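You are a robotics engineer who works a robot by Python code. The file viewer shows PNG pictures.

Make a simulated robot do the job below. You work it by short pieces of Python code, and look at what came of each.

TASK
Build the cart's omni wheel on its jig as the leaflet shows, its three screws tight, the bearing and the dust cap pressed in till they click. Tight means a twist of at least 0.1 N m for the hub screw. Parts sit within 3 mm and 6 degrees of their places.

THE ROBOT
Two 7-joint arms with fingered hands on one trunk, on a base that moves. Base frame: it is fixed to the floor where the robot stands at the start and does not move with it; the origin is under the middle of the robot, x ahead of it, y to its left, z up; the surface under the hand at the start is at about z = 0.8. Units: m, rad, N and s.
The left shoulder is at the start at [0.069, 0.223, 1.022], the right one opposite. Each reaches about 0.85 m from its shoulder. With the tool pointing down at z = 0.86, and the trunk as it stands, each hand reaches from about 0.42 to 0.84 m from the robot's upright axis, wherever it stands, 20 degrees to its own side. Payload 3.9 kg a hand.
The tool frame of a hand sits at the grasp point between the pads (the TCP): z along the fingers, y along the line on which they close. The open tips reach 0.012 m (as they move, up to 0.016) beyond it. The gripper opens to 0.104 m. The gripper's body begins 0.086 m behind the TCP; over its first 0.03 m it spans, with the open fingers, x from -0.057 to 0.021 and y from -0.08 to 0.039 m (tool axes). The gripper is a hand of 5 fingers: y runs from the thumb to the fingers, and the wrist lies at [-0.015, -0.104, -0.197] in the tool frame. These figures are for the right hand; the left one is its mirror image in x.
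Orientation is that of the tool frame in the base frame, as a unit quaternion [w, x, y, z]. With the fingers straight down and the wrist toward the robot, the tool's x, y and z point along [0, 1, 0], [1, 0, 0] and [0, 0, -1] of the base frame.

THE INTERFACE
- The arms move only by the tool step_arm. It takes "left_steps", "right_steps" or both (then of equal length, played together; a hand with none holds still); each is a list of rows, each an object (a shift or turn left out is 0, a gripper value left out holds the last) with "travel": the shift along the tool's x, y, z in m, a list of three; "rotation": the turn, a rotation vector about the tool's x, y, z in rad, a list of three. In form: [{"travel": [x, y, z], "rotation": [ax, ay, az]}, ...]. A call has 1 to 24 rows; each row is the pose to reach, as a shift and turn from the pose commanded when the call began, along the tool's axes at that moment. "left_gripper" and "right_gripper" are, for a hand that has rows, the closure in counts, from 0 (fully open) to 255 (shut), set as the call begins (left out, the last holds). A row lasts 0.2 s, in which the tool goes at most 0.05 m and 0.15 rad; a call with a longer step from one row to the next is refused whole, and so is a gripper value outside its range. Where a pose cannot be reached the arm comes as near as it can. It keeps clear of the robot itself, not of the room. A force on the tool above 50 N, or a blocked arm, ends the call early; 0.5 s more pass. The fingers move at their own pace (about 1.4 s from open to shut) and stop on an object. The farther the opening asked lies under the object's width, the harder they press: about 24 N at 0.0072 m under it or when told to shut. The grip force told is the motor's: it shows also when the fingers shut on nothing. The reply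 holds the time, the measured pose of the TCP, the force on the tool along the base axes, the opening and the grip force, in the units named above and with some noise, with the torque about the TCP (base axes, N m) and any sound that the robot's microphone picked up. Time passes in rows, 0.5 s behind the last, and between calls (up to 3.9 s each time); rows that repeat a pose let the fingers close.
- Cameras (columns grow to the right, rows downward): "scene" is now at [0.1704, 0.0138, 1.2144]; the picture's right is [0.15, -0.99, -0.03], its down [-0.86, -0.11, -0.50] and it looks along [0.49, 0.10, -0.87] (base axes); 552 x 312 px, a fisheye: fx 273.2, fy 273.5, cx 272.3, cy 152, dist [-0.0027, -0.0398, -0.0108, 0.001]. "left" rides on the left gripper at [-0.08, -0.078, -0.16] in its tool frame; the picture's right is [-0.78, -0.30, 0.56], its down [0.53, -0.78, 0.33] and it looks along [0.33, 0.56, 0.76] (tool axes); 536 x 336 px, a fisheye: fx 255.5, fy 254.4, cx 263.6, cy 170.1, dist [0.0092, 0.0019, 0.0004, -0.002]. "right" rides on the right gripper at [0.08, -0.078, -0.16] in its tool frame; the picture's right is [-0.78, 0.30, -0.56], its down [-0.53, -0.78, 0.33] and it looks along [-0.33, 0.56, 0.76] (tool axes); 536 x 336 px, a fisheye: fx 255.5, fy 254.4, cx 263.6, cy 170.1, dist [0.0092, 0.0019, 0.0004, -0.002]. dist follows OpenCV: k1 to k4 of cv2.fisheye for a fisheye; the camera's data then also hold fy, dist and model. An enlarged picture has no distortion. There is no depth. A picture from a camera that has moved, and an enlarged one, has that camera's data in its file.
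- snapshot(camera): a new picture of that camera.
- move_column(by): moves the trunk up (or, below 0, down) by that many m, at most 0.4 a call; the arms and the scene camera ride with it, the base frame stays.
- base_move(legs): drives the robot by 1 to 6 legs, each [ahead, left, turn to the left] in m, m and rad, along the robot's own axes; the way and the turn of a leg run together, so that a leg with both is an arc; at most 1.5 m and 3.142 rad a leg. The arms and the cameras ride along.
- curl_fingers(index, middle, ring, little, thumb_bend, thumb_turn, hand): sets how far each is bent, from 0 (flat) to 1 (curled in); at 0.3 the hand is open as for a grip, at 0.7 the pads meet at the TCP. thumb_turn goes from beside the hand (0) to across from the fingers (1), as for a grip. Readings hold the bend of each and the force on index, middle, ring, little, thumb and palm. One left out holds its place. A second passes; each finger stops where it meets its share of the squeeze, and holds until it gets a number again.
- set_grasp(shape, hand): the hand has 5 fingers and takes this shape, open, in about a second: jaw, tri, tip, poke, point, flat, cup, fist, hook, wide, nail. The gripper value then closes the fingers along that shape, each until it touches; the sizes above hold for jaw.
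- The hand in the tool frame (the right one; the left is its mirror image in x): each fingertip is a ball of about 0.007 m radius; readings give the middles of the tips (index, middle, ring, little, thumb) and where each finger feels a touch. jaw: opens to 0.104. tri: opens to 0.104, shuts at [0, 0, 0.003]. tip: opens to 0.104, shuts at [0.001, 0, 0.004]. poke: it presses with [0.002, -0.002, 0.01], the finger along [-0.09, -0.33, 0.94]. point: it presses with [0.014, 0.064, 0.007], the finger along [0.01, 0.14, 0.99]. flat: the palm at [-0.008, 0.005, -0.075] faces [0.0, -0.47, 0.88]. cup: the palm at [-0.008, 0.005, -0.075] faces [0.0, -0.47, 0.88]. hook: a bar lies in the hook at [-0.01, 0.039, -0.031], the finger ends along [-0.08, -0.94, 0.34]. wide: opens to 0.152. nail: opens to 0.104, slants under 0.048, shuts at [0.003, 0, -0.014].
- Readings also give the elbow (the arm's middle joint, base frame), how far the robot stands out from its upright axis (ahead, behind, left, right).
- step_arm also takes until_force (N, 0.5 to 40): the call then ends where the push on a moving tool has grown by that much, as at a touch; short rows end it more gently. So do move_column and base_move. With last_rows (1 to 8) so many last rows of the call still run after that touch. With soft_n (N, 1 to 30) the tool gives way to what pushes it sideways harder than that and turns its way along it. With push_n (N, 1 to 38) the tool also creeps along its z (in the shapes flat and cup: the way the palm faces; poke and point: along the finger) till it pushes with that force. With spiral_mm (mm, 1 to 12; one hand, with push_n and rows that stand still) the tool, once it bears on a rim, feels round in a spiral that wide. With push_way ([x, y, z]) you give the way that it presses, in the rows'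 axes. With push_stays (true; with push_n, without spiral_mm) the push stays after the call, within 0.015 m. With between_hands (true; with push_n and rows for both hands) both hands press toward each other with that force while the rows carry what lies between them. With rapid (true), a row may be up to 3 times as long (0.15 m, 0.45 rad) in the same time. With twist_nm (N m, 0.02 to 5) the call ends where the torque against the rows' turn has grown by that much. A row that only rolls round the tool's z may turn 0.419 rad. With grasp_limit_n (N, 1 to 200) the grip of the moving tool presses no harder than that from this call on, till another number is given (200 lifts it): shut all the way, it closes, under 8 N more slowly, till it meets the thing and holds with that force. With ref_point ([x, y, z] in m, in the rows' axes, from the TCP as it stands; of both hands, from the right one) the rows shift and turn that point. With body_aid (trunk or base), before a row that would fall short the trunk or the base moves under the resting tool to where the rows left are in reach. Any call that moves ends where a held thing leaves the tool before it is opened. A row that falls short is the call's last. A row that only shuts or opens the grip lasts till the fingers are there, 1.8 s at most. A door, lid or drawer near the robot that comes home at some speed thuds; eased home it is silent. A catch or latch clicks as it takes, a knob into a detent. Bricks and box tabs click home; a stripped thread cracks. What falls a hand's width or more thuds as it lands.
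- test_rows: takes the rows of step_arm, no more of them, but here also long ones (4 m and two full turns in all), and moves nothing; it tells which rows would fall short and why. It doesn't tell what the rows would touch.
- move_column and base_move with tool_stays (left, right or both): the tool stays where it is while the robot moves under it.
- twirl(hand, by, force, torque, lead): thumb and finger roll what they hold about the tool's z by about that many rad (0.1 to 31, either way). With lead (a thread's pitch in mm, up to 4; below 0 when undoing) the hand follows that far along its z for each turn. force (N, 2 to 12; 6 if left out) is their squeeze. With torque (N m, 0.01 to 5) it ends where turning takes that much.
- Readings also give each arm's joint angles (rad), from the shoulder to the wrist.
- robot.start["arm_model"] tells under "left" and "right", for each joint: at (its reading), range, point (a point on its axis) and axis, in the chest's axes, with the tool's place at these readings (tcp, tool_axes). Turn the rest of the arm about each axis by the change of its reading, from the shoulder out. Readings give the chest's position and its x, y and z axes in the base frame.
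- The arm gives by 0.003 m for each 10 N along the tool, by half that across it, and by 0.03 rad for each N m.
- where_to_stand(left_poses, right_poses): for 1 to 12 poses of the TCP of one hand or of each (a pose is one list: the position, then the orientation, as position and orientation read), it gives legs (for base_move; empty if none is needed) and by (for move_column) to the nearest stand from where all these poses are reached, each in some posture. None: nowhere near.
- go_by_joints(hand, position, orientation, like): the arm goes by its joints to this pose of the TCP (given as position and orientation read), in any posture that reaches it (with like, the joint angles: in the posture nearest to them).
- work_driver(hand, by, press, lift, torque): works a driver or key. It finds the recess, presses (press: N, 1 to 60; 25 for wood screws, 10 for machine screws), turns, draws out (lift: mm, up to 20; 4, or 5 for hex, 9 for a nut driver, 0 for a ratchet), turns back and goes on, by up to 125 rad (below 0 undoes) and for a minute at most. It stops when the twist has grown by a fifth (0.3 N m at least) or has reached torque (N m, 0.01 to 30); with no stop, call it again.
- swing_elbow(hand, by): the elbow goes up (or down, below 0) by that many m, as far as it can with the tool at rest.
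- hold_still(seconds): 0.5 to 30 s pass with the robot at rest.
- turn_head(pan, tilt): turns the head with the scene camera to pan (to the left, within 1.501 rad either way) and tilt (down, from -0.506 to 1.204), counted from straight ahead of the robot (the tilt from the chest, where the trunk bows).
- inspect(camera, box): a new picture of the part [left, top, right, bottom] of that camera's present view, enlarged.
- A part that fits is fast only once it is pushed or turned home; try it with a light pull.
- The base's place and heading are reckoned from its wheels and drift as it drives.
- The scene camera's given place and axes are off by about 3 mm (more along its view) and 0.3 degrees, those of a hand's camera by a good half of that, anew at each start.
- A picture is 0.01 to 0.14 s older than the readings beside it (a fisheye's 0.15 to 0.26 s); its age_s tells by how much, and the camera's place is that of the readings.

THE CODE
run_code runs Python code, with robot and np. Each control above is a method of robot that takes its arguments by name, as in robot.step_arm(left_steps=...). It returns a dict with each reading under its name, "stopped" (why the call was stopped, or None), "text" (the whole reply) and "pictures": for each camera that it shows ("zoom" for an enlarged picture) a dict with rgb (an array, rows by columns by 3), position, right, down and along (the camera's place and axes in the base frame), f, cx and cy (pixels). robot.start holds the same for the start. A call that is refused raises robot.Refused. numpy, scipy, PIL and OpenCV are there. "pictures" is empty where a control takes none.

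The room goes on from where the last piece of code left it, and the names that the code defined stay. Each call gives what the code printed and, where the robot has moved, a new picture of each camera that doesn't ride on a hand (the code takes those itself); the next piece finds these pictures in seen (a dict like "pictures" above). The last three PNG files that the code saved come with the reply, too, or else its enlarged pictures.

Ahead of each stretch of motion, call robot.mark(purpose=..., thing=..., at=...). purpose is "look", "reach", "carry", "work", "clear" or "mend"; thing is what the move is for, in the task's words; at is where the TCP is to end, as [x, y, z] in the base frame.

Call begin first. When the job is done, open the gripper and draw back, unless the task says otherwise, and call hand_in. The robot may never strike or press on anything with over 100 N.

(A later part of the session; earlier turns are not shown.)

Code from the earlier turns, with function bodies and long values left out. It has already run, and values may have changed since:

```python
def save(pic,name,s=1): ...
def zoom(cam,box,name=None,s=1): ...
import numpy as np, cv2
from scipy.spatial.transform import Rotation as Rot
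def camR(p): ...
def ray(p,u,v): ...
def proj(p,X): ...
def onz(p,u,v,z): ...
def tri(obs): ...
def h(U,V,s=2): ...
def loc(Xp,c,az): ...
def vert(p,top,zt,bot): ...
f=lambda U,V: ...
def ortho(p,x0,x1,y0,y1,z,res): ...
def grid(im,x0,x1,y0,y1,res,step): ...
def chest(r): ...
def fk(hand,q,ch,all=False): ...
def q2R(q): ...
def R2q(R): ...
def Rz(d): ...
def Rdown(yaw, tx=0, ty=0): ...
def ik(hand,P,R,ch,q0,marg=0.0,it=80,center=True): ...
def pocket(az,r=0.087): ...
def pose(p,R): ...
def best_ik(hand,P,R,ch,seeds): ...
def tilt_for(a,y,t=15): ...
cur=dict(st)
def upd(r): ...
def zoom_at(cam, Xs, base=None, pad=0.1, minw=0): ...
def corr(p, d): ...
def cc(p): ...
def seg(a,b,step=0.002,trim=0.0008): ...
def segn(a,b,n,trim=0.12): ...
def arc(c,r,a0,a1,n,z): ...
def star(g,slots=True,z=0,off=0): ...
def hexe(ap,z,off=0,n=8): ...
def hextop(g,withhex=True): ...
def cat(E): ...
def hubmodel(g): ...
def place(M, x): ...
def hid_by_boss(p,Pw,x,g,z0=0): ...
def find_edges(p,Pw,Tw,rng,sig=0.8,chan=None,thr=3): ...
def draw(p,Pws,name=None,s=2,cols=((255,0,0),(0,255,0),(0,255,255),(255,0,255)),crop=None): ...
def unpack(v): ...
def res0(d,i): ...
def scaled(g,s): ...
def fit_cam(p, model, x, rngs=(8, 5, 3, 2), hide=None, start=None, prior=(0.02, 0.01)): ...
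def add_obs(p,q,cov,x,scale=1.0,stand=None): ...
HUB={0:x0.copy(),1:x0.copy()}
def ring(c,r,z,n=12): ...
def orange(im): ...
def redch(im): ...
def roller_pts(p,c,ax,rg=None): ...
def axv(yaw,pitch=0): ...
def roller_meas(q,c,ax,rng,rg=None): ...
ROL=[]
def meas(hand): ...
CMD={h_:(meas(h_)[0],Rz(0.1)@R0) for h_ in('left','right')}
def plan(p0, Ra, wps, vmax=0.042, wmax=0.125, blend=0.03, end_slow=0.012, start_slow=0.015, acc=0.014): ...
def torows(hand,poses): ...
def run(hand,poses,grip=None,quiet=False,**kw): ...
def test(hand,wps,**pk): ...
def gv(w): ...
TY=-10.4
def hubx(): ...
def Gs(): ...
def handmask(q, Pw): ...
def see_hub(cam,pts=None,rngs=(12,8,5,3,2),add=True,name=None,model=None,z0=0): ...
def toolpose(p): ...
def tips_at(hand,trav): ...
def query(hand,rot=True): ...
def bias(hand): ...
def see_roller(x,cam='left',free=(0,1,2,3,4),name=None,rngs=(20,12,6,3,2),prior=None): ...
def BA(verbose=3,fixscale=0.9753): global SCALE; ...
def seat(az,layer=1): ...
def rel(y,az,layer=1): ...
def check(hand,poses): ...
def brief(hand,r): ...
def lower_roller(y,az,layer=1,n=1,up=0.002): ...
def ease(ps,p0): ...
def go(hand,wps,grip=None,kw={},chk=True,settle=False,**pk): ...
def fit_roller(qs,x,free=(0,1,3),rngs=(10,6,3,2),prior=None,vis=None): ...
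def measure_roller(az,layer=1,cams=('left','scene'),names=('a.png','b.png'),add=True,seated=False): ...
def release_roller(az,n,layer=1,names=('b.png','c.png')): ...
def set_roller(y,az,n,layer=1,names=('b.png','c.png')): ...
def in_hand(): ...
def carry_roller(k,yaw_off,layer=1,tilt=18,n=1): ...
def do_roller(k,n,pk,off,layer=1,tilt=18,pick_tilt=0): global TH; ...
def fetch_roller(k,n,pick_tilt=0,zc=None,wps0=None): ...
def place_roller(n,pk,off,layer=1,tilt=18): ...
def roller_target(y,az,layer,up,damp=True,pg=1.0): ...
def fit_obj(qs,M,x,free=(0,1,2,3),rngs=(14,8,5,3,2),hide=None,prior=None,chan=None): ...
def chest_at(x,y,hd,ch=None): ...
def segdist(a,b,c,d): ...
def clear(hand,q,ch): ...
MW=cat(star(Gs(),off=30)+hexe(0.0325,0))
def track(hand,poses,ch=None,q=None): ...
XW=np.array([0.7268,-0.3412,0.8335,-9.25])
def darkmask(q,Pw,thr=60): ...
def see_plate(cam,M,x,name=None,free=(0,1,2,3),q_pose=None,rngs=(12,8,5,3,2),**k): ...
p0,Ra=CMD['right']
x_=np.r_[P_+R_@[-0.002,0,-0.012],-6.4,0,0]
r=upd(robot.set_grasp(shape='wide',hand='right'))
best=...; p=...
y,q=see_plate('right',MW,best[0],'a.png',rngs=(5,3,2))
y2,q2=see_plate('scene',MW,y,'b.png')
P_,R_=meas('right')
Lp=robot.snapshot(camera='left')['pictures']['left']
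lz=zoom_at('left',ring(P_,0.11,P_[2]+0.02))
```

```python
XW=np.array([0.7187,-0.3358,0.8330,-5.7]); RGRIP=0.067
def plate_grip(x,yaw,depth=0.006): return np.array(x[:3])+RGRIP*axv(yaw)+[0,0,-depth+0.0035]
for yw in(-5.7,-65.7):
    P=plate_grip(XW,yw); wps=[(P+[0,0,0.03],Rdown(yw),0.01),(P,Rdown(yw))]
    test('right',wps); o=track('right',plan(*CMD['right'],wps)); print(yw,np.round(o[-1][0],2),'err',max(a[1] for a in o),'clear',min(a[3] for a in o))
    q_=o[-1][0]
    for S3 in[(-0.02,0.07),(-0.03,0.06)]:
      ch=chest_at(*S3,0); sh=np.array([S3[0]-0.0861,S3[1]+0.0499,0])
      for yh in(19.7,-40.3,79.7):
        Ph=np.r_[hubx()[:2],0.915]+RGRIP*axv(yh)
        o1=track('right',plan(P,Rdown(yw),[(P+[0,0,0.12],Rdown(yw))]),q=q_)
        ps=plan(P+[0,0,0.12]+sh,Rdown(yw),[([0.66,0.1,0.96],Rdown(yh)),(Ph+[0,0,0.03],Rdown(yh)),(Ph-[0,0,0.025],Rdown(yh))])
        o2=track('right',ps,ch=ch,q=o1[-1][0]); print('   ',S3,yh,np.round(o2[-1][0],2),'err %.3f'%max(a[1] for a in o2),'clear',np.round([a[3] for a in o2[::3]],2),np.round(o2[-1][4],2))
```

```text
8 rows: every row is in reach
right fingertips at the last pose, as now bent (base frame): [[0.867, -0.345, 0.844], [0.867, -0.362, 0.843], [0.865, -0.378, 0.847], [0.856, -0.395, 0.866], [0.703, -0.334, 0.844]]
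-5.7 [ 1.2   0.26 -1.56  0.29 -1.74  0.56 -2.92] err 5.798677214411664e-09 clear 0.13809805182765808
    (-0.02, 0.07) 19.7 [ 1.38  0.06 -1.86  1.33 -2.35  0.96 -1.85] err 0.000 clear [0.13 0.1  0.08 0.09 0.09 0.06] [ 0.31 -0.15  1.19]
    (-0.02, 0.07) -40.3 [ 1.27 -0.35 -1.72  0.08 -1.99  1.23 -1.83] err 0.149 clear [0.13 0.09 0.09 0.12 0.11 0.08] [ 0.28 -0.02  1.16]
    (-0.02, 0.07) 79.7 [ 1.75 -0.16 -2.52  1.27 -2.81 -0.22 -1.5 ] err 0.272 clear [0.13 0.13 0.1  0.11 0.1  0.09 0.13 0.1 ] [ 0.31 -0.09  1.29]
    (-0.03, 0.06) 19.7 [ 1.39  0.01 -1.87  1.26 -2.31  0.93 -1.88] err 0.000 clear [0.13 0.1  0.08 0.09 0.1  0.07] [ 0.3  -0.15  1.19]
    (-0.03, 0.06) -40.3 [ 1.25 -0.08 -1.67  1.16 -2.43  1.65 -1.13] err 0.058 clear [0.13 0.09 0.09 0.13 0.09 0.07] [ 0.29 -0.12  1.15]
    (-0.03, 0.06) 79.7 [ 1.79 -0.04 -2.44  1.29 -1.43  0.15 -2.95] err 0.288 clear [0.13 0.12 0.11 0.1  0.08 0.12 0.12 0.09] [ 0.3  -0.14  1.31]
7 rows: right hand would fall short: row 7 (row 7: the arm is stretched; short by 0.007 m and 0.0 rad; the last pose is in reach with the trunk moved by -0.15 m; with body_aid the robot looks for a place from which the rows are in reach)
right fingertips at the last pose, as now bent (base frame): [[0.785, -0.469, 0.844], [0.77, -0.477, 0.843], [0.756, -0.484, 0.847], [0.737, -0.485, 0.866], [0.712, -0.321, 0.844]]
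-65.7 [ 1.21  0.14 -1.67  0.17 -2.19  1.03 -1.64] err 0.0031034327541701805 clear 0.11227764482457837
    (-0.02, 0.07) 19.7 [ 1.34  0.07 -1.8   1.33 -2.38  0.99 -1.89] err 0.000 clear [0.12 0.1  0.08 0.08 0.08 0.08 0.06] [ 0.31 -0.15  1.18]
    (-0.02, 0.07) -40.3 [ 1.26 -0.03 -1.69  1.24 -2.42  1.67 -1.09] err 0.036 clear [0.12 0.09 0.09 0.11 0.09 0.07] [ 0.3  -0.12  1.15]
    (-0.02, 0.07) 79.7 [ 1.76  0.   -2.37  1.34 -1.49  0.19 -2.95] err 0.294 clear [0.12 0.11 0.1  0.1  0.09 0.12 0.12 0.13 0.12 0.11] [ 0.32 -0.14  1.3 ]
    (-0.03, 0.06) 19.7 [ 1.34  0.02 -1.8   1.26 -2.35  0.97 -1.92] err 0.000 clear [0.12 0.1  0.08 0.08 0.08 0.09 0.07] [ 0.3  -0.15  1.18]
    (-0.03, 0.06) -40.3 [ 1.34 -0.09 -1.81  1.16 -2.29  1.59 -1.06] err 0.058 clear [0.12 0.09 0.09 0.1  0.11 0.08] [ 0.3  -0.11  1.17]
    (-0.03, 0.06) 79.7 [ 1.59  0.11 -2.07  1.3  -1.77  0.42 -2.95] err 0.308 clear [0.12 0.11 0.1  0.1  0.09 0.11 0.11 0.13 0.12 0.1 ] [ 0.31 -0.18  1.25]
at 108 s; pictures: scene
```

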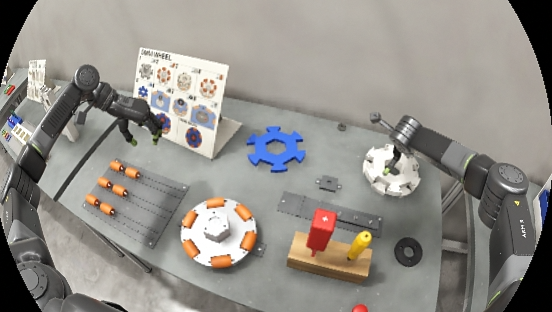

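```python
RGRIP=-0.0645
for yw in(-5.7,-65.7):
    P=plate_grip(XW,yw); wps=[(P+[0,0,0.03],Rdown(yw),0.01),(P,Rdown(yw))]
    test('right',wps); o=track('right',plan(*CMD['right'],wps)); print(yw,np.round(o[-1][0],2),'err',max(a[1] for a in o),'clear',min(a[3] for a in o))
    q_=o[-1][0]
    for S3 in[(-0.02,0.07)]:
      ch=chest_at(*S3,0); sh=np.array([S3[0]-0.0861,S3[1]+0.0499,0])
      for yh in(19.7,-40.3,79.7):
        Ph=np.r_[hubx()[:2],0.915]+RGRIP*axv(yh)
        o1=track('right',plan(P,Rdown(yw),[(P+[0,0,0.12],Rdown(yw))]),q=q_)
        ps=plan(P+[0,0,0.12]+sh,Rdown(yw),[([0.55,0.1,0.96],Rdown(yh)),(Ph+[0,0,0.03],Rdown(yh)),(Ph-[0,0,0.025],Rdown(yh))])
        o2=track('right',ps,ch=ch,q=o1[-1][0]); print('   ',S3,yh,np.round(o2[-1][0],2),'err %.3f'%max(a[1] for a in o2),'clear',np.round([a[3] for a in o2[::2]],2),np.round(o2[-1][4],2))
```

```text
8 rows: every row is in reach
right fingertips at the last pose, as now bent (base frame): [[0.737, -0.332, 0.844], [0.736, -0.349, 0.843], [0.734, -0.365, 0.847], [0.726, -0.382, 0.866], [0.572, -0.321, 0.844]]
-5.7 [ 1.28  0.77 -1.85  1.39 -2.43  0.71 -1.88] err 5.075817939550706e-16 clear 0.15132044347606644
    (-0.02, 0.07) 19.7 [ 1.35  0.24 -1.9   1.89 -2.58  1.23 -1.54] err 0.000 clear [0.05 0.04 0.03 0.06 0.08 0.09 0.1  0.08] [ 0.31 -0.21  1.18]
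    (-0.02, 0.07) -40.3 [ 1.27 -0.26 -1.8   1.3  -2.29  1.8  -0.83] err 0.000 clear [0.06 0.03 0.04 0.09 0.11 0.11 0.12 0.1 ] [ 0.29 -0.05  1.16]
    (-0.02, 0.07) 79.7 [ 1.8   0.17 -2.52  1.58 -2.81 -0.16 -1.45] err 0.162 clear [0.05 0.04 0.04 0.04 0.05 0.07 0.08 0.07 0.04 0.01] [ 0.31 -0.19  1.31]
7 rows: every row is in reach
right fingertips at the last pose, as now bent (base frame): [[0.731, -0.349, 0.844], [0.716, -0.357, 0.843], [0.702, -0.364, 0.847], [0.682, -0.365, 0.866], [0.658, -0.201, 0.844]]
-65.7 [ 1.24  0.27 -1.73  0.86 -2.31  1.38 -1.16] err 3.711394056468525e-16 clear 0.10537422850825114
    (-0.02, 0.07) 19.7 [ 1.32  0.25 -1.86  1.89 -2.59  1.25 -1.57] err 0.000 clear [0.07 0.06 0.06 0.06 0.07 0.08 0.08 0.08 0.1  0.08] [ 0.3  -0.21  1.17]
    (-0.02, 0.07) -40.3 [ 1.26 -0.25 -1.78  1.3  -2.31  1.81 -0.84] err 0.000 clear [0.07 0.07 0.08 0.1  0.11 0.11 0.11 0.1 ] [ 0.29 -0.05  1.15]
    (-0.02, 0.07) 79.7 [ 1.8   0.17 -2.52  1.58 -2.81 -0.16 -1.45] err 0.228 clear [0.07 0.06 0.05 0.05 0.05 0.05 0.06 0.07 0.08 0.08 0.09 0.06 0.04 0.01] [ 0.31 -0.19  1.31]
at 108 s; pictures: scene
```

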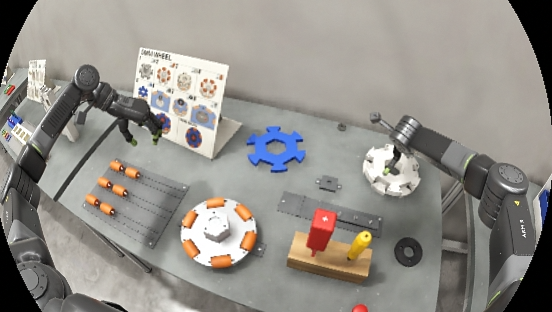

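```python
YW=XW[3]; P=plate_grip(XW,YW)
robot.mark(purpose='mend',thing='white middle plate',at=[float(v) for v in P])
r=go('right',[(P+[0,0,0.04],Rdown(YW))])
r=upd(robot.set_grasp(shape='tri',hand='right'))
r=go('right',[(P+[0,0,0.022],Rdown(YW))],grip=gv(0.072),settle=True,start_slow=0.006,end_slow=0.006,acc=0.002)
print(cur['right_fingertips'],cur['right_joint angles'])
y,q=see_plate('right',MW,XW,'a.png'); y2,q2=see_plate('scene',MW,y,'b.png')
P_,R_=meas('right'); print('in tool',R_.T@(y[:3]-P_))
```

```text
right t 110.6 pos [ 0.6543 -0.3313  0.8709] err [-0.2 -1.9  0.4] [-3. -3. -2.] F [-1.0, -0.5, 0.1] w 0.1519 ff [0.0, 0.0, 0.0, 0.0, 0.0, 0.0] 
right t 113.0 pos [ 0.6546 -0.3289  0.8529] err [0.1 0.5 0.4] [-3. -3. -2.] F [1.2, -0.1, -0.6] w 0.071 ff [0.0, 0.0, 0.0, 0.0, 0.0, 0.1] 
[[0.0088, 0.0417, 0.0039], [-0.0087, 0.0411, 0.0038], [-0.0246, -0.0081, -0.0556], [-0.0356, -0.0082, -0.0619], [-0.0005, -0.042, 0.003]] [1.312, 0.803, -1.831, 1.449, -2.403, 0.752, -1.909]
right plate [ 0.7201 -0.3359  0.8331 -5.5903] 237 247 0.16
scene plate [ 0.7185 -0.3372  0.8327 -5.733 ] 249 269 0.11
in tool [-0.0003  0.0659  0.02  ]
at 113 s; pictures: scene, a.png, b.png
```

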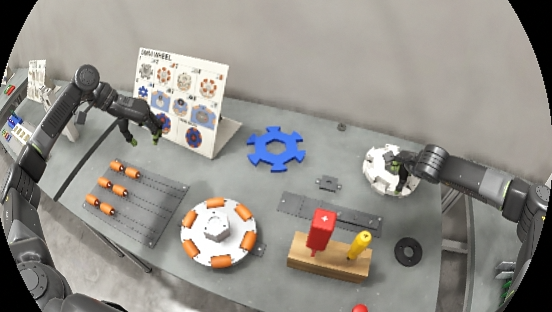

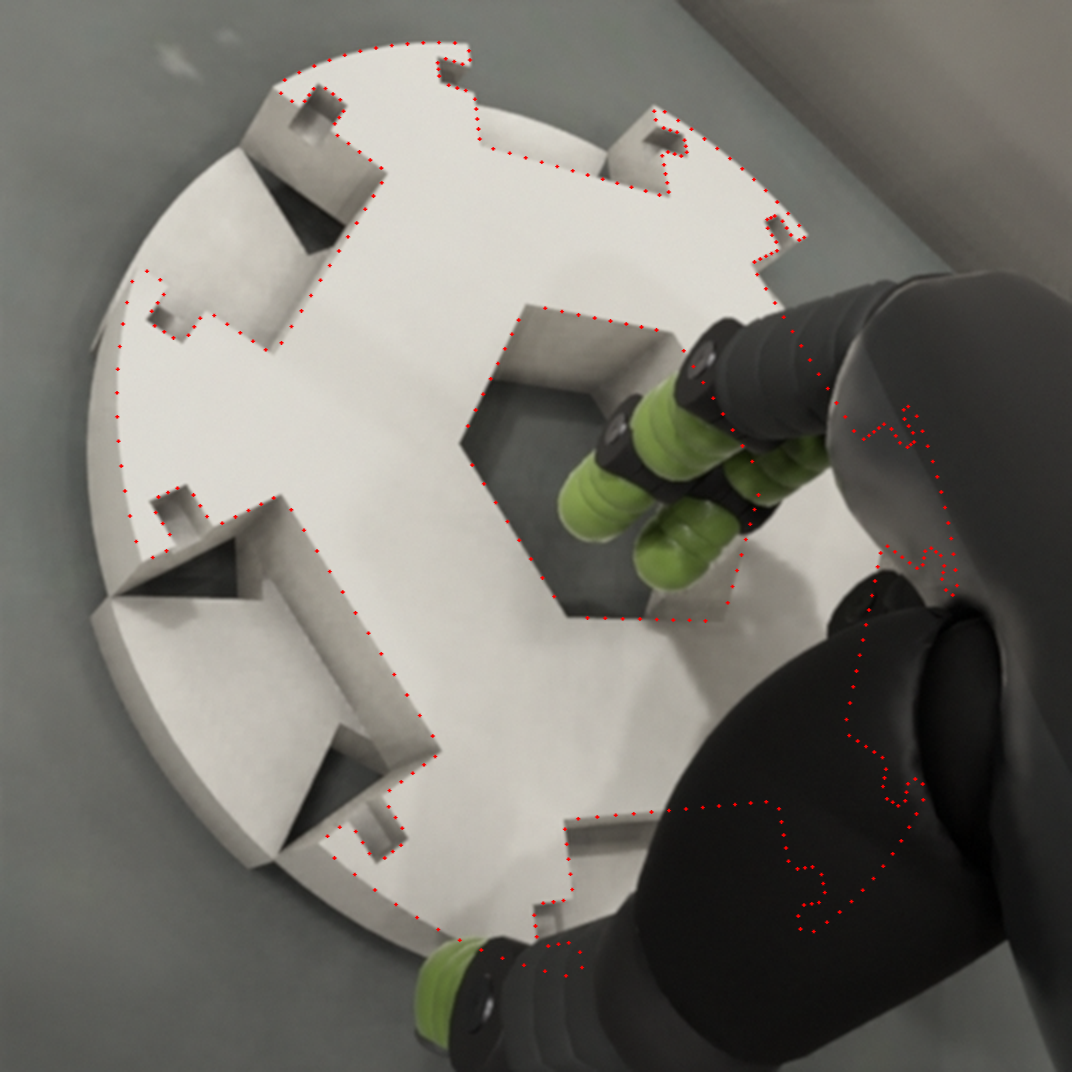

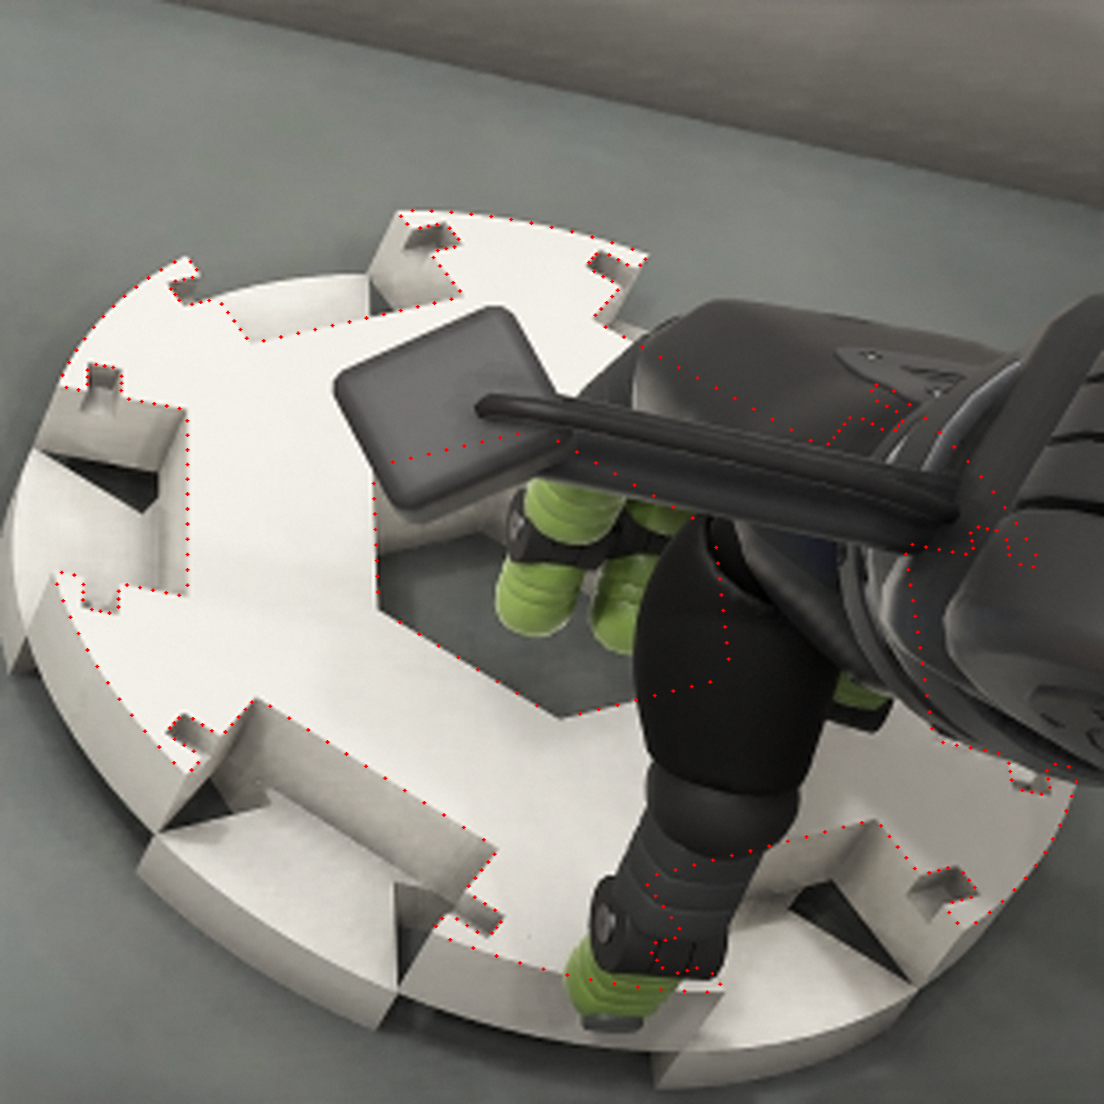

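```python
p0,Ra=CMD['right']; d=Ra@np.array([0,0.001,0.0235])
r=run('right',[(p0+d*[1,1,0]+[0,0,d[2]*t],Ra) for t in(0.12,0.33,0.57,0.8,0.95,1.0)],grip=gv(0.083),until_force=4)
assert not r['stopped']
r=run('right',[CMD['right']],grip=255); print(cur['right_fingertips'],r.get('right_touch'),cur['right_finger_force'])
p0,Ra=CMD['right']
robot.mark(purpose='carry',thing='white middle plate',at=[float(p0[0]),float(p0[1]),float(p0[2]+0.03)])
r=go('right',[(p0+[0,0,0.03],Ra)],start_slow=0.003,end_slow=0.006,acc=0.003,settle=True)
print(r.get('right_mean force'),r.get('right_touch'),cur['right_fingertips'],cur['right_torque'])
P_,R_=meas('right'); x_=np.r_[P_+R_@[0,0.0645,0.0],YW,0,0]
y,q=see_plate('right',MW,x_,'a.png',free=range(6),rngs=(25,16,12,8,5,3,2)); y2,q2=see_plate('scene',MW,y,'b.png',free=range(6))
print('in tool',R_.T@(y[:3]-P_))
```

```text
right t 114.6 pos [ 0.6565 -0.3305  0.8277] err [ 1.  -1.  -1.3] [-3. -3. -2.] F [0.3, -0.5, 0.0] w 0.0835 ff [0.0, 0.1, 0.0, 0.0, 0.0, 0.0] 
right t 116.1 pos [ 0.656  -0.3305  0.8276] err [ 0.5 -1.  -1.4] [-3. -3. -2.] F [-0.9, 0.4, -0.7] w 0.0608 ff [4.5, 5.3, 0.1, 0.1, 10.9, 0.1] 
[[0.0089, 0.0356, 0.0036], [-0.0083, 0.0371, 0.0044], [-0.0256, -0.0071, -0.0572], [-0.0355, -0.008, -0.0623], [0.0, -0.0388, 0.0034]] [[0.0112, 0.0323, 0.0042], [-0.0115, 0.0331, 0.0037], None, None, [0.0009, -0.0341, 0.0029]] 23.8
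right t 117.7 pos [ 0.6556 -0.3298  0.8581] err [ 0.1 -0.3 -0.9] [-1.  4. -1.] F [0.0, -0.2, -4.0] w 0.0562 ff [11.2, 11.2, 0.0, 0.0, 22.7, 0.1] 
None [[0.0092, 0.0316, 0.0044], [-0.01, 0.0311, 0.0043], None, None, [0.0002, -0.0328, 0.0027]] [[0.0077, 0.0349, 0.0031], [-0.0085, 0.0359, 0.0044], [-0.0249, -0.0051, -0.0655], [-0.0371, -0.0058, -0.07], [0.0, -0.0382, 0.0026]] [0.03, 0.24, -0.01]
right plate [ 0.7167 -0.3368  0.8628 -6.044  -0.0071  0.0202] 221 230 0.14
scene plate [ 0.7177 -0.3371  0.8617 -6.0205 -0.0041  0.0202] 236 259 0.11
in tool [-0.0009  0.0615 -0.0049]
at 118 s; pictures: scene, a.png, b.png
```

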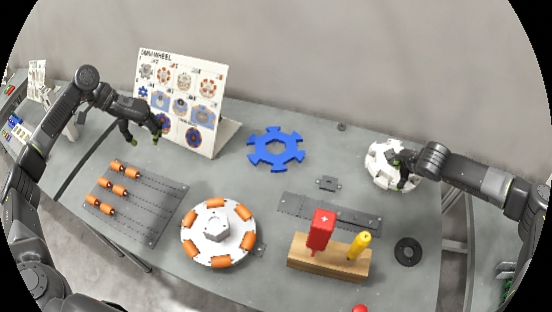

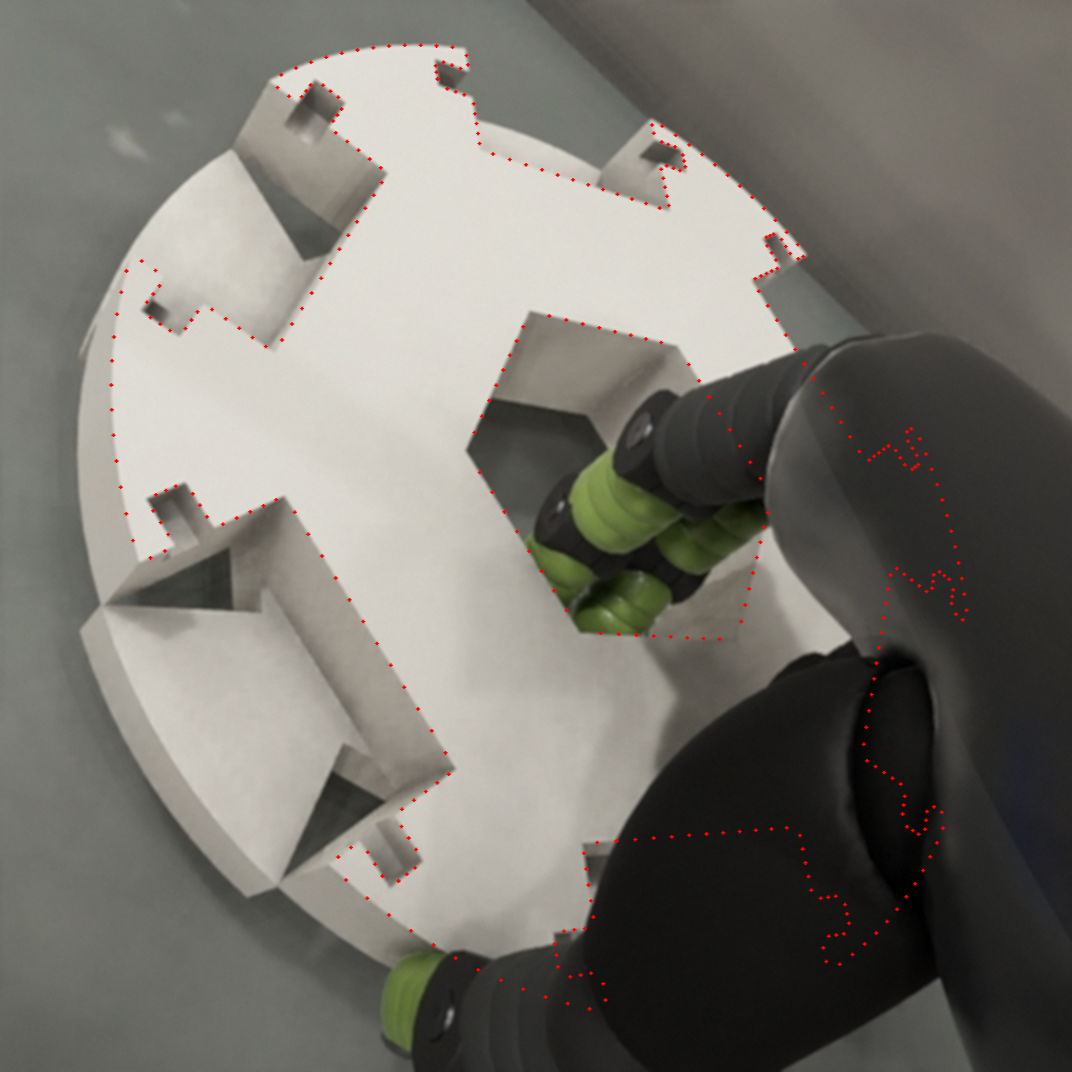

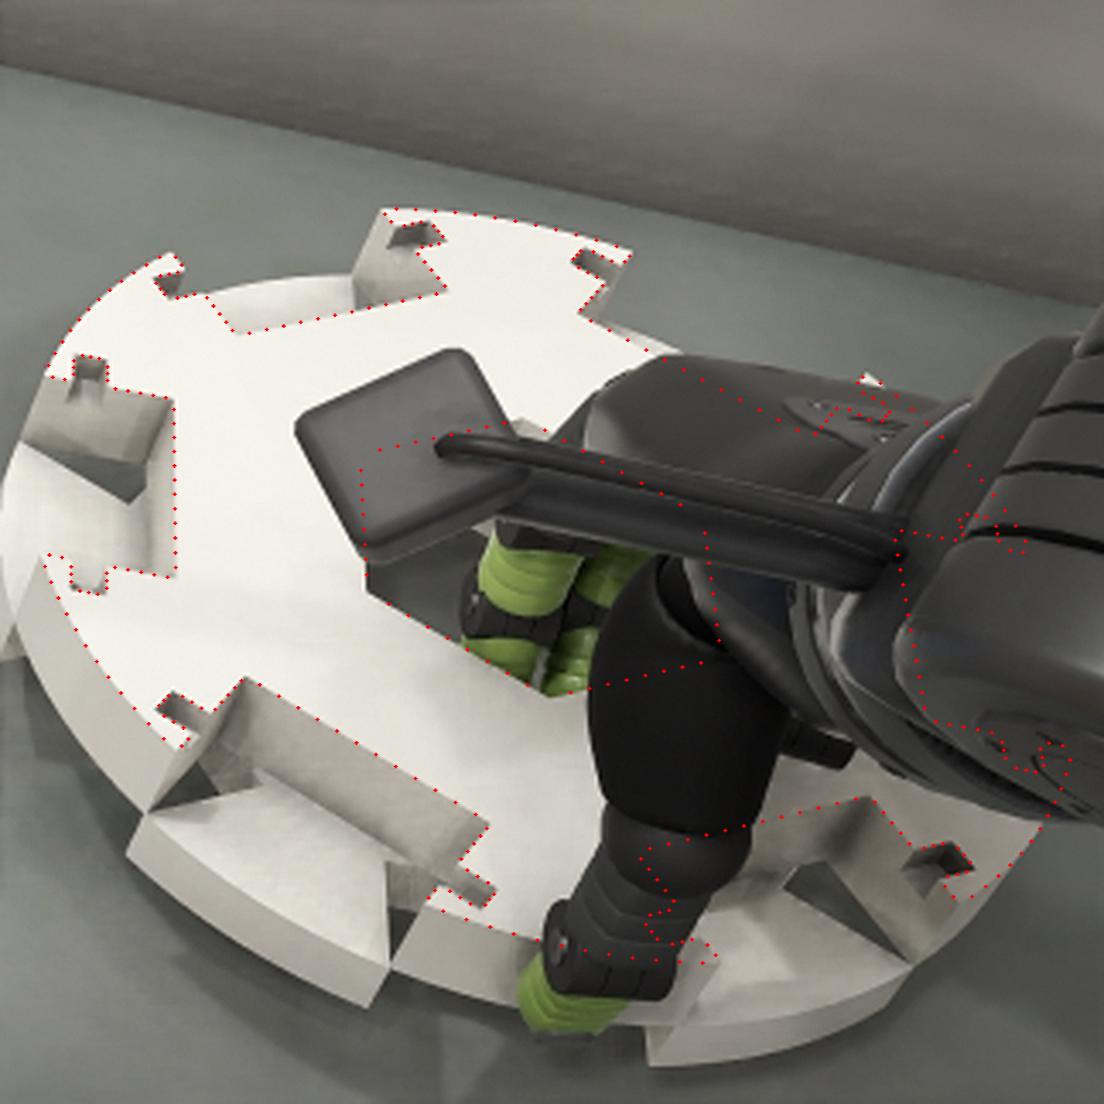

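```python
def xR(x): return Rot.from_rotvec([x[4],x[5],0]).as_matrix()@Rz(x[3]) if len(x)>4 else Rz(x[3])
yy=(y+y2)/2; PH=R_.T@(yy[:3]-P_); RH=R_.T@xR(yy); print(PH)
p0,Ra=CMD['right']
robot.mark(purpose='carry',thing='white middle plate',at=[0.376,0.13,0.895])
wps=[([0.66,-0.30,0.97],Rdown(-3),0.05),([0.66,0.0,0.99],Rdown(15))]
o=track('right',plan(*CMD['right'],wps)); print(np.round([a[3] for a in o],2),max(a[1] for a in o))
r=go('right',wps,vmax=0.036,start_slow=0.008,end_slow=0.01,acc=0.007); print(cur['right_joint angles'],cur['right_elbow'],clear('right',np.array(cur['right_joint angles']),chest(cur)))
ch=chest_at(-0.02,0.07,0); print('clear after the drive',clear('right',np.array(cur['right_joint angles']),ch),[round(clear('right',np.array(cur['right_joint angles']),chest_at(0.086-0.106*t,-0.05+0.12*t,0)),3) for t in np.linspace(0,1,6)])
```

```text
[-0.001   0.062  -0.0044]
[0.16 0.16 0.17 0.17 0.16 0.15 0.14 0.14 0.14 0.14 0.13 0.13] 3.5892016448265126e-16
right t 121.8 pos [0.6578 0.0017 0.9899] err [-2.2  1.7 -0.1] [2. 3. 2.] F [0.3, 0.4, -4.2] w 0.0555 ff [13.8, 12.7, 0.0, 0.0, 23.3, 0.1] 
[1.518, 0.176, -1.716, 1.335, -2.161, 1.045, -2.042] [0.4215, -0.3096, 1.2369] 0.1327891488940652
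clear after the drive 0.11240303791506392 [np.float64(0.133), np.float64(0.12), np.float64(0.111), np.float64(0.107), np.float64(0.107), np.float64(0.112)]
at 122 s; pictures: scene
```

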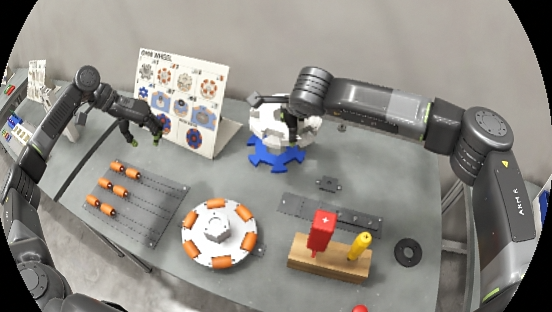

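```python
qLs=[np.array([1.1,0.5,-1.3,1.3,0.9,-1.1,0.3])]
DZ2=0.0326
for S3 in[(-0.05,0.06),(-0.035,0.07),(-0.02,0.07),(-0.035,0.1),(-0.05,0.1)]:
    ch=chest_at(*S3,0); o=[]
    for a,yw in[(49.7,49.7),(-10.3,-10.3),(-70.3,-70.3),(-130.3,-130.3),(-130.3,49.7),(169.7,-10.3),(109.7,-70.3)]:
        t=18 if abs(a-yw)<1 else -18
        o.append(best_ik('left',seat(a,2)+[0,0,0.02],Rdown(yw,t),ch,qLs)[0])
    o3=[best_ik('left',[*ROL[k][:2],0.825],Rdown(TY),ch,qLs) for k in(8,10,11)]
    print(S3,np.round(o,2),[np.round(a[1][3],2) for a in o3],np.round([a[0] for a in o3],2))
```

```text
(-0.05, 0.06) [0.53 0.67 0.61 0.68 0.11 0.34 0.92] [np.float64(0.62), np.float64(0.68), np.float64(0.33)] [ 0.59  0.64 -0.4 ]
(-0.035, 0.07) [0.52 0.69 0.61 0.69 0.09 0.32 0.85] [np.float64(0.8), np.float64(0.85), np.float64(0.03)] [ 0.77  0.81 -0.16]
(-0.02, 0.07) [0.51 0.72 0.64 0.7  0.08 0.28 0.8 ] [np.float64(0.91), np.float64(0.94), np.float64(0.28)] [0.88 0.9  0.25]
(-0.035, 0.1) [0.51 0.61 0.53 0.6  0.05 0.35 0.83] [np.float64(0.9), np.float64(0.98), np.float64(0.35)] [0.87 0.94 0.31]
(-0.05, 0.1) [0.51 0.57 0.5  0.58 0.05 0.39 0.89] [np.float64(0.78), np.float64(0.88), np.float64(0.31)] [ 0.75  0.85 -0.14]
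at 122 s; pictures: none, as the robot has not moved
```

```python
r=upd(robot.base_move(legs=[[-0.111,0.13,0.0]])); print(r['stopped'],cur['robot x, y, heading'],cur['right_ft_force'],cur['right_finger forces'])
CMD['left']=query('left'); CMD['right']=query('right'); print(CMD['left'][0],CMD['right'][0],meas('right')[0])
STAND=3; HUB[3]=HUB[2].copy()
for cam,nm in(('scene','a.png'),('left','b.png'),('right','c.png')): see_hub(cam,name=nm)
BA(verbose=0)
```

```text
None [-0.0248, 0.0871, -0.006] [-0.3, -0.2, -4.0] [13.8, 12.7, 0.0, 0.0, 23.3, 0.0]
[0.4539 0.4902 1.0001] [0.5503 0.1298 0.99  ] [0.5512 0.1297 0.991 ]
scene hub fit 265 270 0.09 shift mm [ 0.18 -1.8   0.64] rot mrad [ 0.7  0.5 -2.9]
left hub fit 183 195 0.07 shift mm [-0.06 -1.93 -1.32] rot mrad [ 2.5  0.6 -4.1]
right hub fit 262 268 0.13 shift mm [ 1.45 -2.39 -0.67] rot mrad [ 1.   1.4 -4.6]
hub [ 0.4339  0.1465  0.8339 19.4915] sd [0.7 0.7 0.7]
at 124 s; pictures: scene, a.png, b.png, c.png
```

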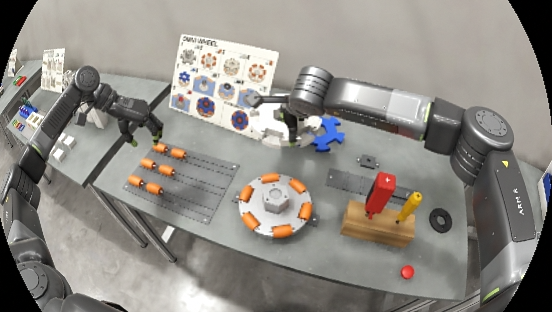

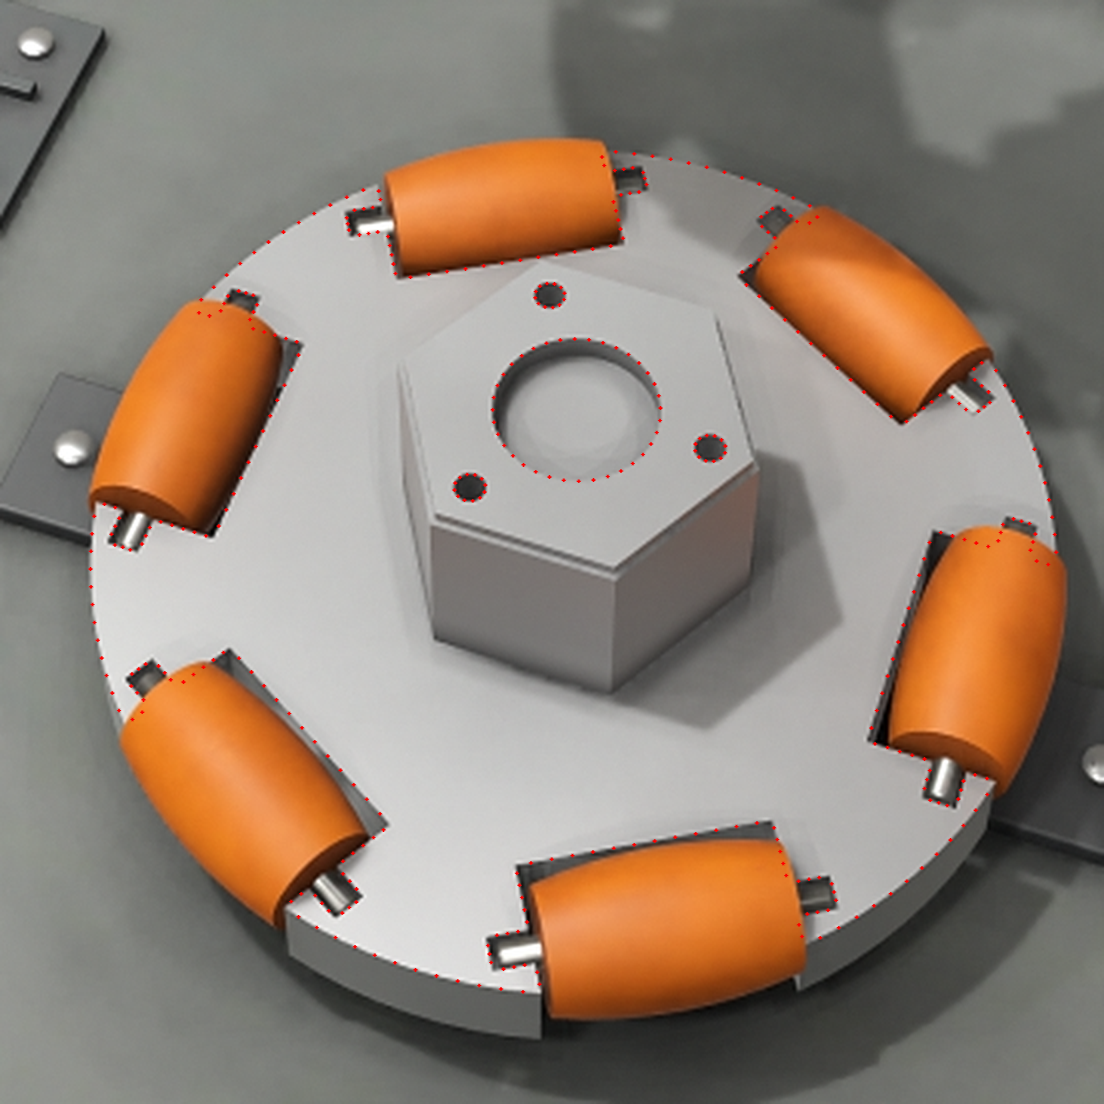

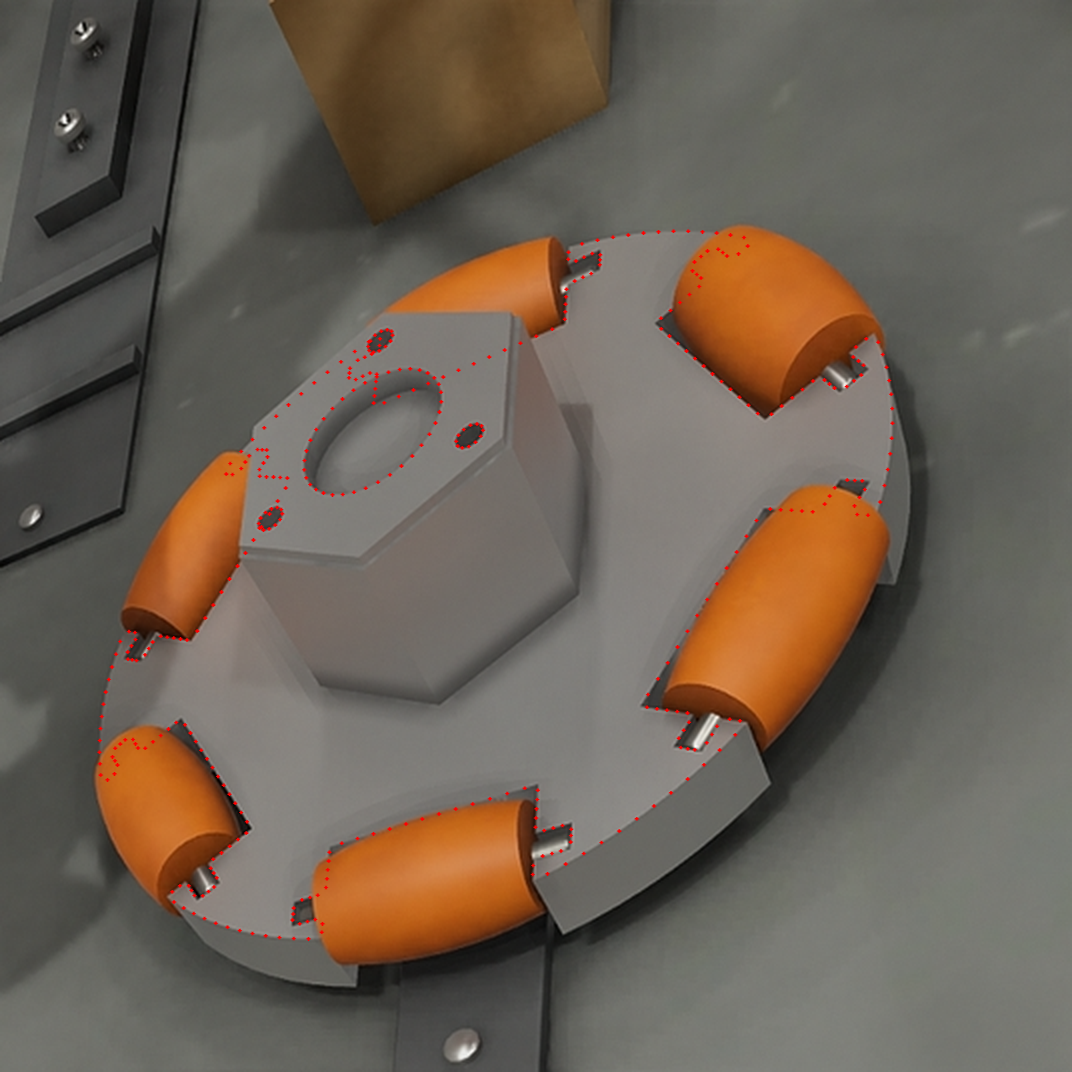

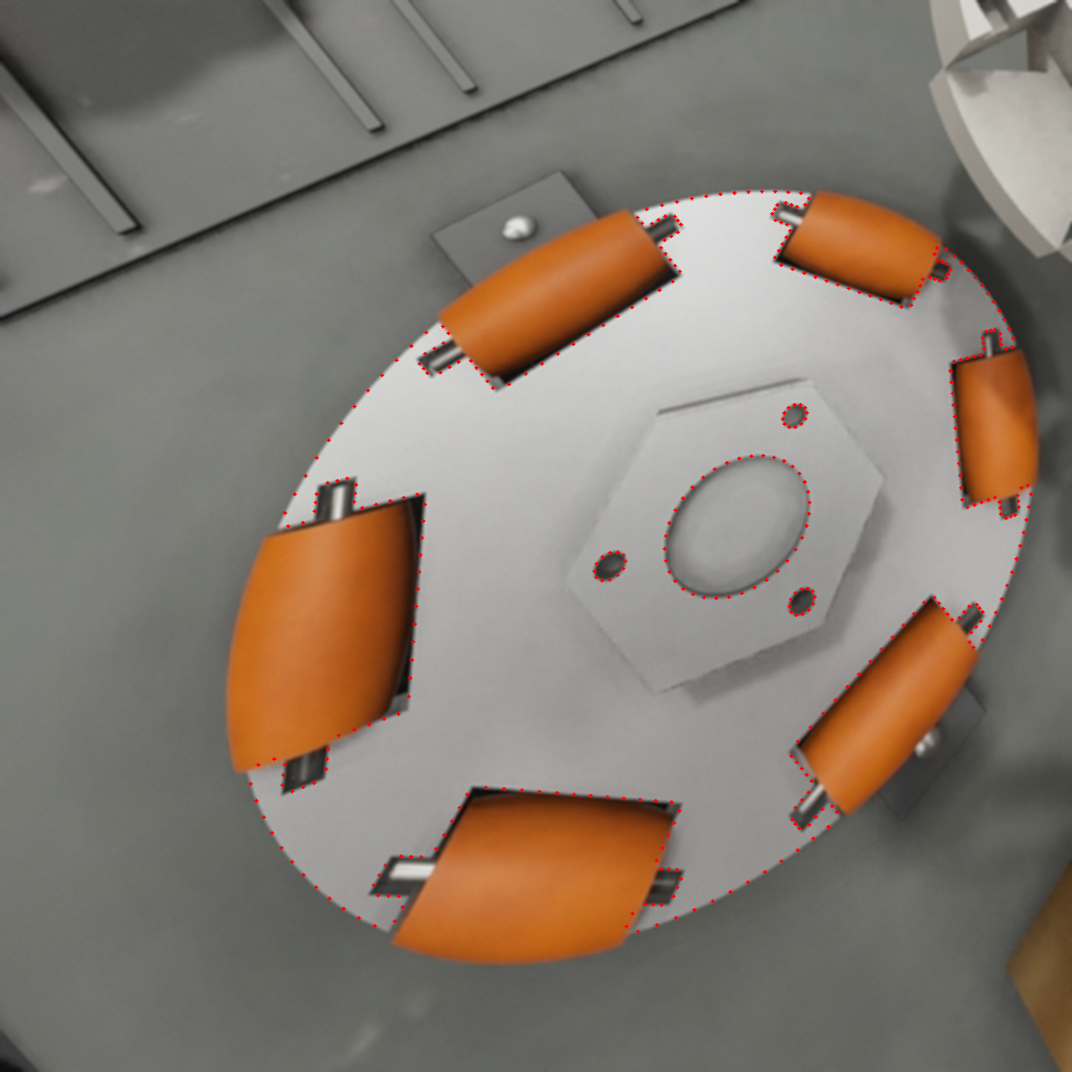

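```python
def hid_by_disc(q,Pw,c,r,z0,z1):
    o=np.array(q['position']); hid=np.zeros(len(Pw),bool)
    for z_ in np.linspace(z0,z1,5):
        t=(z_-Pw[:,2])/(o[2]-Pw[:,2]); Q=Pw+t[:,None]*(o-Pw); hid|=(t>1e-3)&(np.linalg.norm(Q[:,:2]-np.array(c[:2]),axis=1)<r)
    return hid
def rimbottom(g):
    al=np.degrees(np.arcsin(g['w']/g['R'])); return [arc([0,0],g['R'],60*k+al+2,60*k+60-al-2,12,-0.0195) for k in range(6)]
def measure_plate(hand,M,thick,yawref,cams=('scene','left','right'),names=('a.png','b.png','c.png'),base=None,xp=None):
    P_,R_=meas(hand); x=hubx(); g=Gs()
    if xp is None:
        Rw=R_@RH; yw=np.degrees(np.arctan2(Rw[1,0],Rw[0,0])); rv=Rot.from_matrix(Rw@Rz(-yw)).as_rotvec(); xp=np.r_[P_+R_@PH,yw,rv[:2]]
    Mh=base if base is not None else hubmodel(g); qs=[]; res=[]
    for cam in cams:
        p=zoom_at(cam,np.vstack([ring(x,0.1,x[2]),ring(xp,0.1,xp[2])]),pad=0.03)
        hide=lambda q,P:hid_by_boss(q,P,x,g)|handmask(q,P)|hid_by_disc(q,P,xp,0.1,xp[2]-thick,xp[2])|darkmask(q,P,40)
        q,cov,a,b,m=fit_cam(p,Mh,x,rngs=(8,5,3,2),hide=hide,prior=(0.002,0.002)); q0=cc(p)
        hc=q0['position']+camR(q0).T@camR(q)@(x[:3]-q['position'])
        y,a2,b2,m2=fit_obj([q],M,xp,free=range(6),rngs=(12,8,5,3,2),hide=lambda q,P:darkmask(q,P,45)|handmask(q,P))
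        print(cam,'hub',a,b,round(m,2),np.round((hc-x[:3])*1000,1),'plate',a2,b2,m2,'off mm',np.round((y[:3]-x[:3])*1000,2),'yaw',round((y[3]-yawref+30)%60-30,2),'tilt deg',np.round(np.degrees(y[4:]),2))
        qs.append(q); res.append((y,a))
    good=[q for q,(y,a) in zip(qs,res) if a>=25]
    y,a2,b2,m2=fit_obj(good,M,max(res,key=lambda t:t[1])[0],free=range(6),rngs=(5,3,2),hide=lambda q,P:darkmask(q,P,45)|handmask(q,P))
    print('ALL',a2,b2,m2,'off mm',np.round((y[:3]-x[:3])*1000,2),'yaw',round((y[3]-yawref+30)%60-30,2),'tilt deg',np.round(np.degrees(y[4:]),2))
    for q,nm in zip(qs,names):
        Ph=place(Mh,x)[0]; draw(q,[Ph[~hid_by_disc(q,Ph,xp,0.1,xp[2]-thick,xp[2])],place(M,y)[0]],nm,cols=((255,0,0),(0,0,255)))
    return y
x=hubx(); Rt=Rz(x[3])@RH.T; c=np.r_[x[:2],x[2]+0.046+0.0326+0.009]; P=c-Rt@PH
wps=[(P+[0.01,0,0.035],Rt,0.025),(P,Rt)]
o=track('right',plan(*CMD['right'],wps)); print(np.round([a[3] for a in o],2),max(a[1] for a in o))
robot.mark(purpose='carry',thing='white middle plate',at=[float(v) for v in P-[0,0,0.025]])
r=go('right',wps,vmax=0.034,start_slow=0.008,end_slow=0.007,acc=0.007,settle=True); print(cur['right_joint angles'],clear('right',np.array(cur['right_joint angles']),chest(cur)))
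y=measure_plate('right',MW,0.0326,x[3])
```

```text
[0.11 0.11 0.11 0.11 0.11 0.1  0.09] 3.627266760717786e-16
right t 126.6 pos [0.3766 0.1248 0.9172] err [ 1.3 -1.7  1. ] [-1. -2.  0.] F [-0.3, -0.3, -4.2] w 0.0539 ff [14.6, 13.9, 0.1, 0.1, 23.2, 0.0] 
[1.386, 0.3, -1.859, 1.953, -2.56, 1.248, -1.574] 0.0943573305101232
scene hub 46 46 0.12 [ 0.2  1.5 -0.3] plate 232 257 0.1 off mm [ 1.38 -2.21 87.12] yaw -1.18 tilt deg [1.29 1.31]
left hub 73 81 0.08 [-1.2  2.  -0.9] plate 298 301 0.06 off mm [ 1.43 -2.04 87.13] yaw -1.11 tilt deg [1.29 1.29]
right hub 35 36 0.1 [0.  2.4 0.5] plate 233 237 0.13 off mm [ 1.33 -2.12 87.36] yaw -1.12 tilt deg [1.21 1.23]
ALL 759 794 0.13 off mm [ 1.44 -2.15 87.08] yaw -1.14 tilt deg [1.29 1.29]
at 127 s; pictures: scene, a.png, b.png, c.png
```

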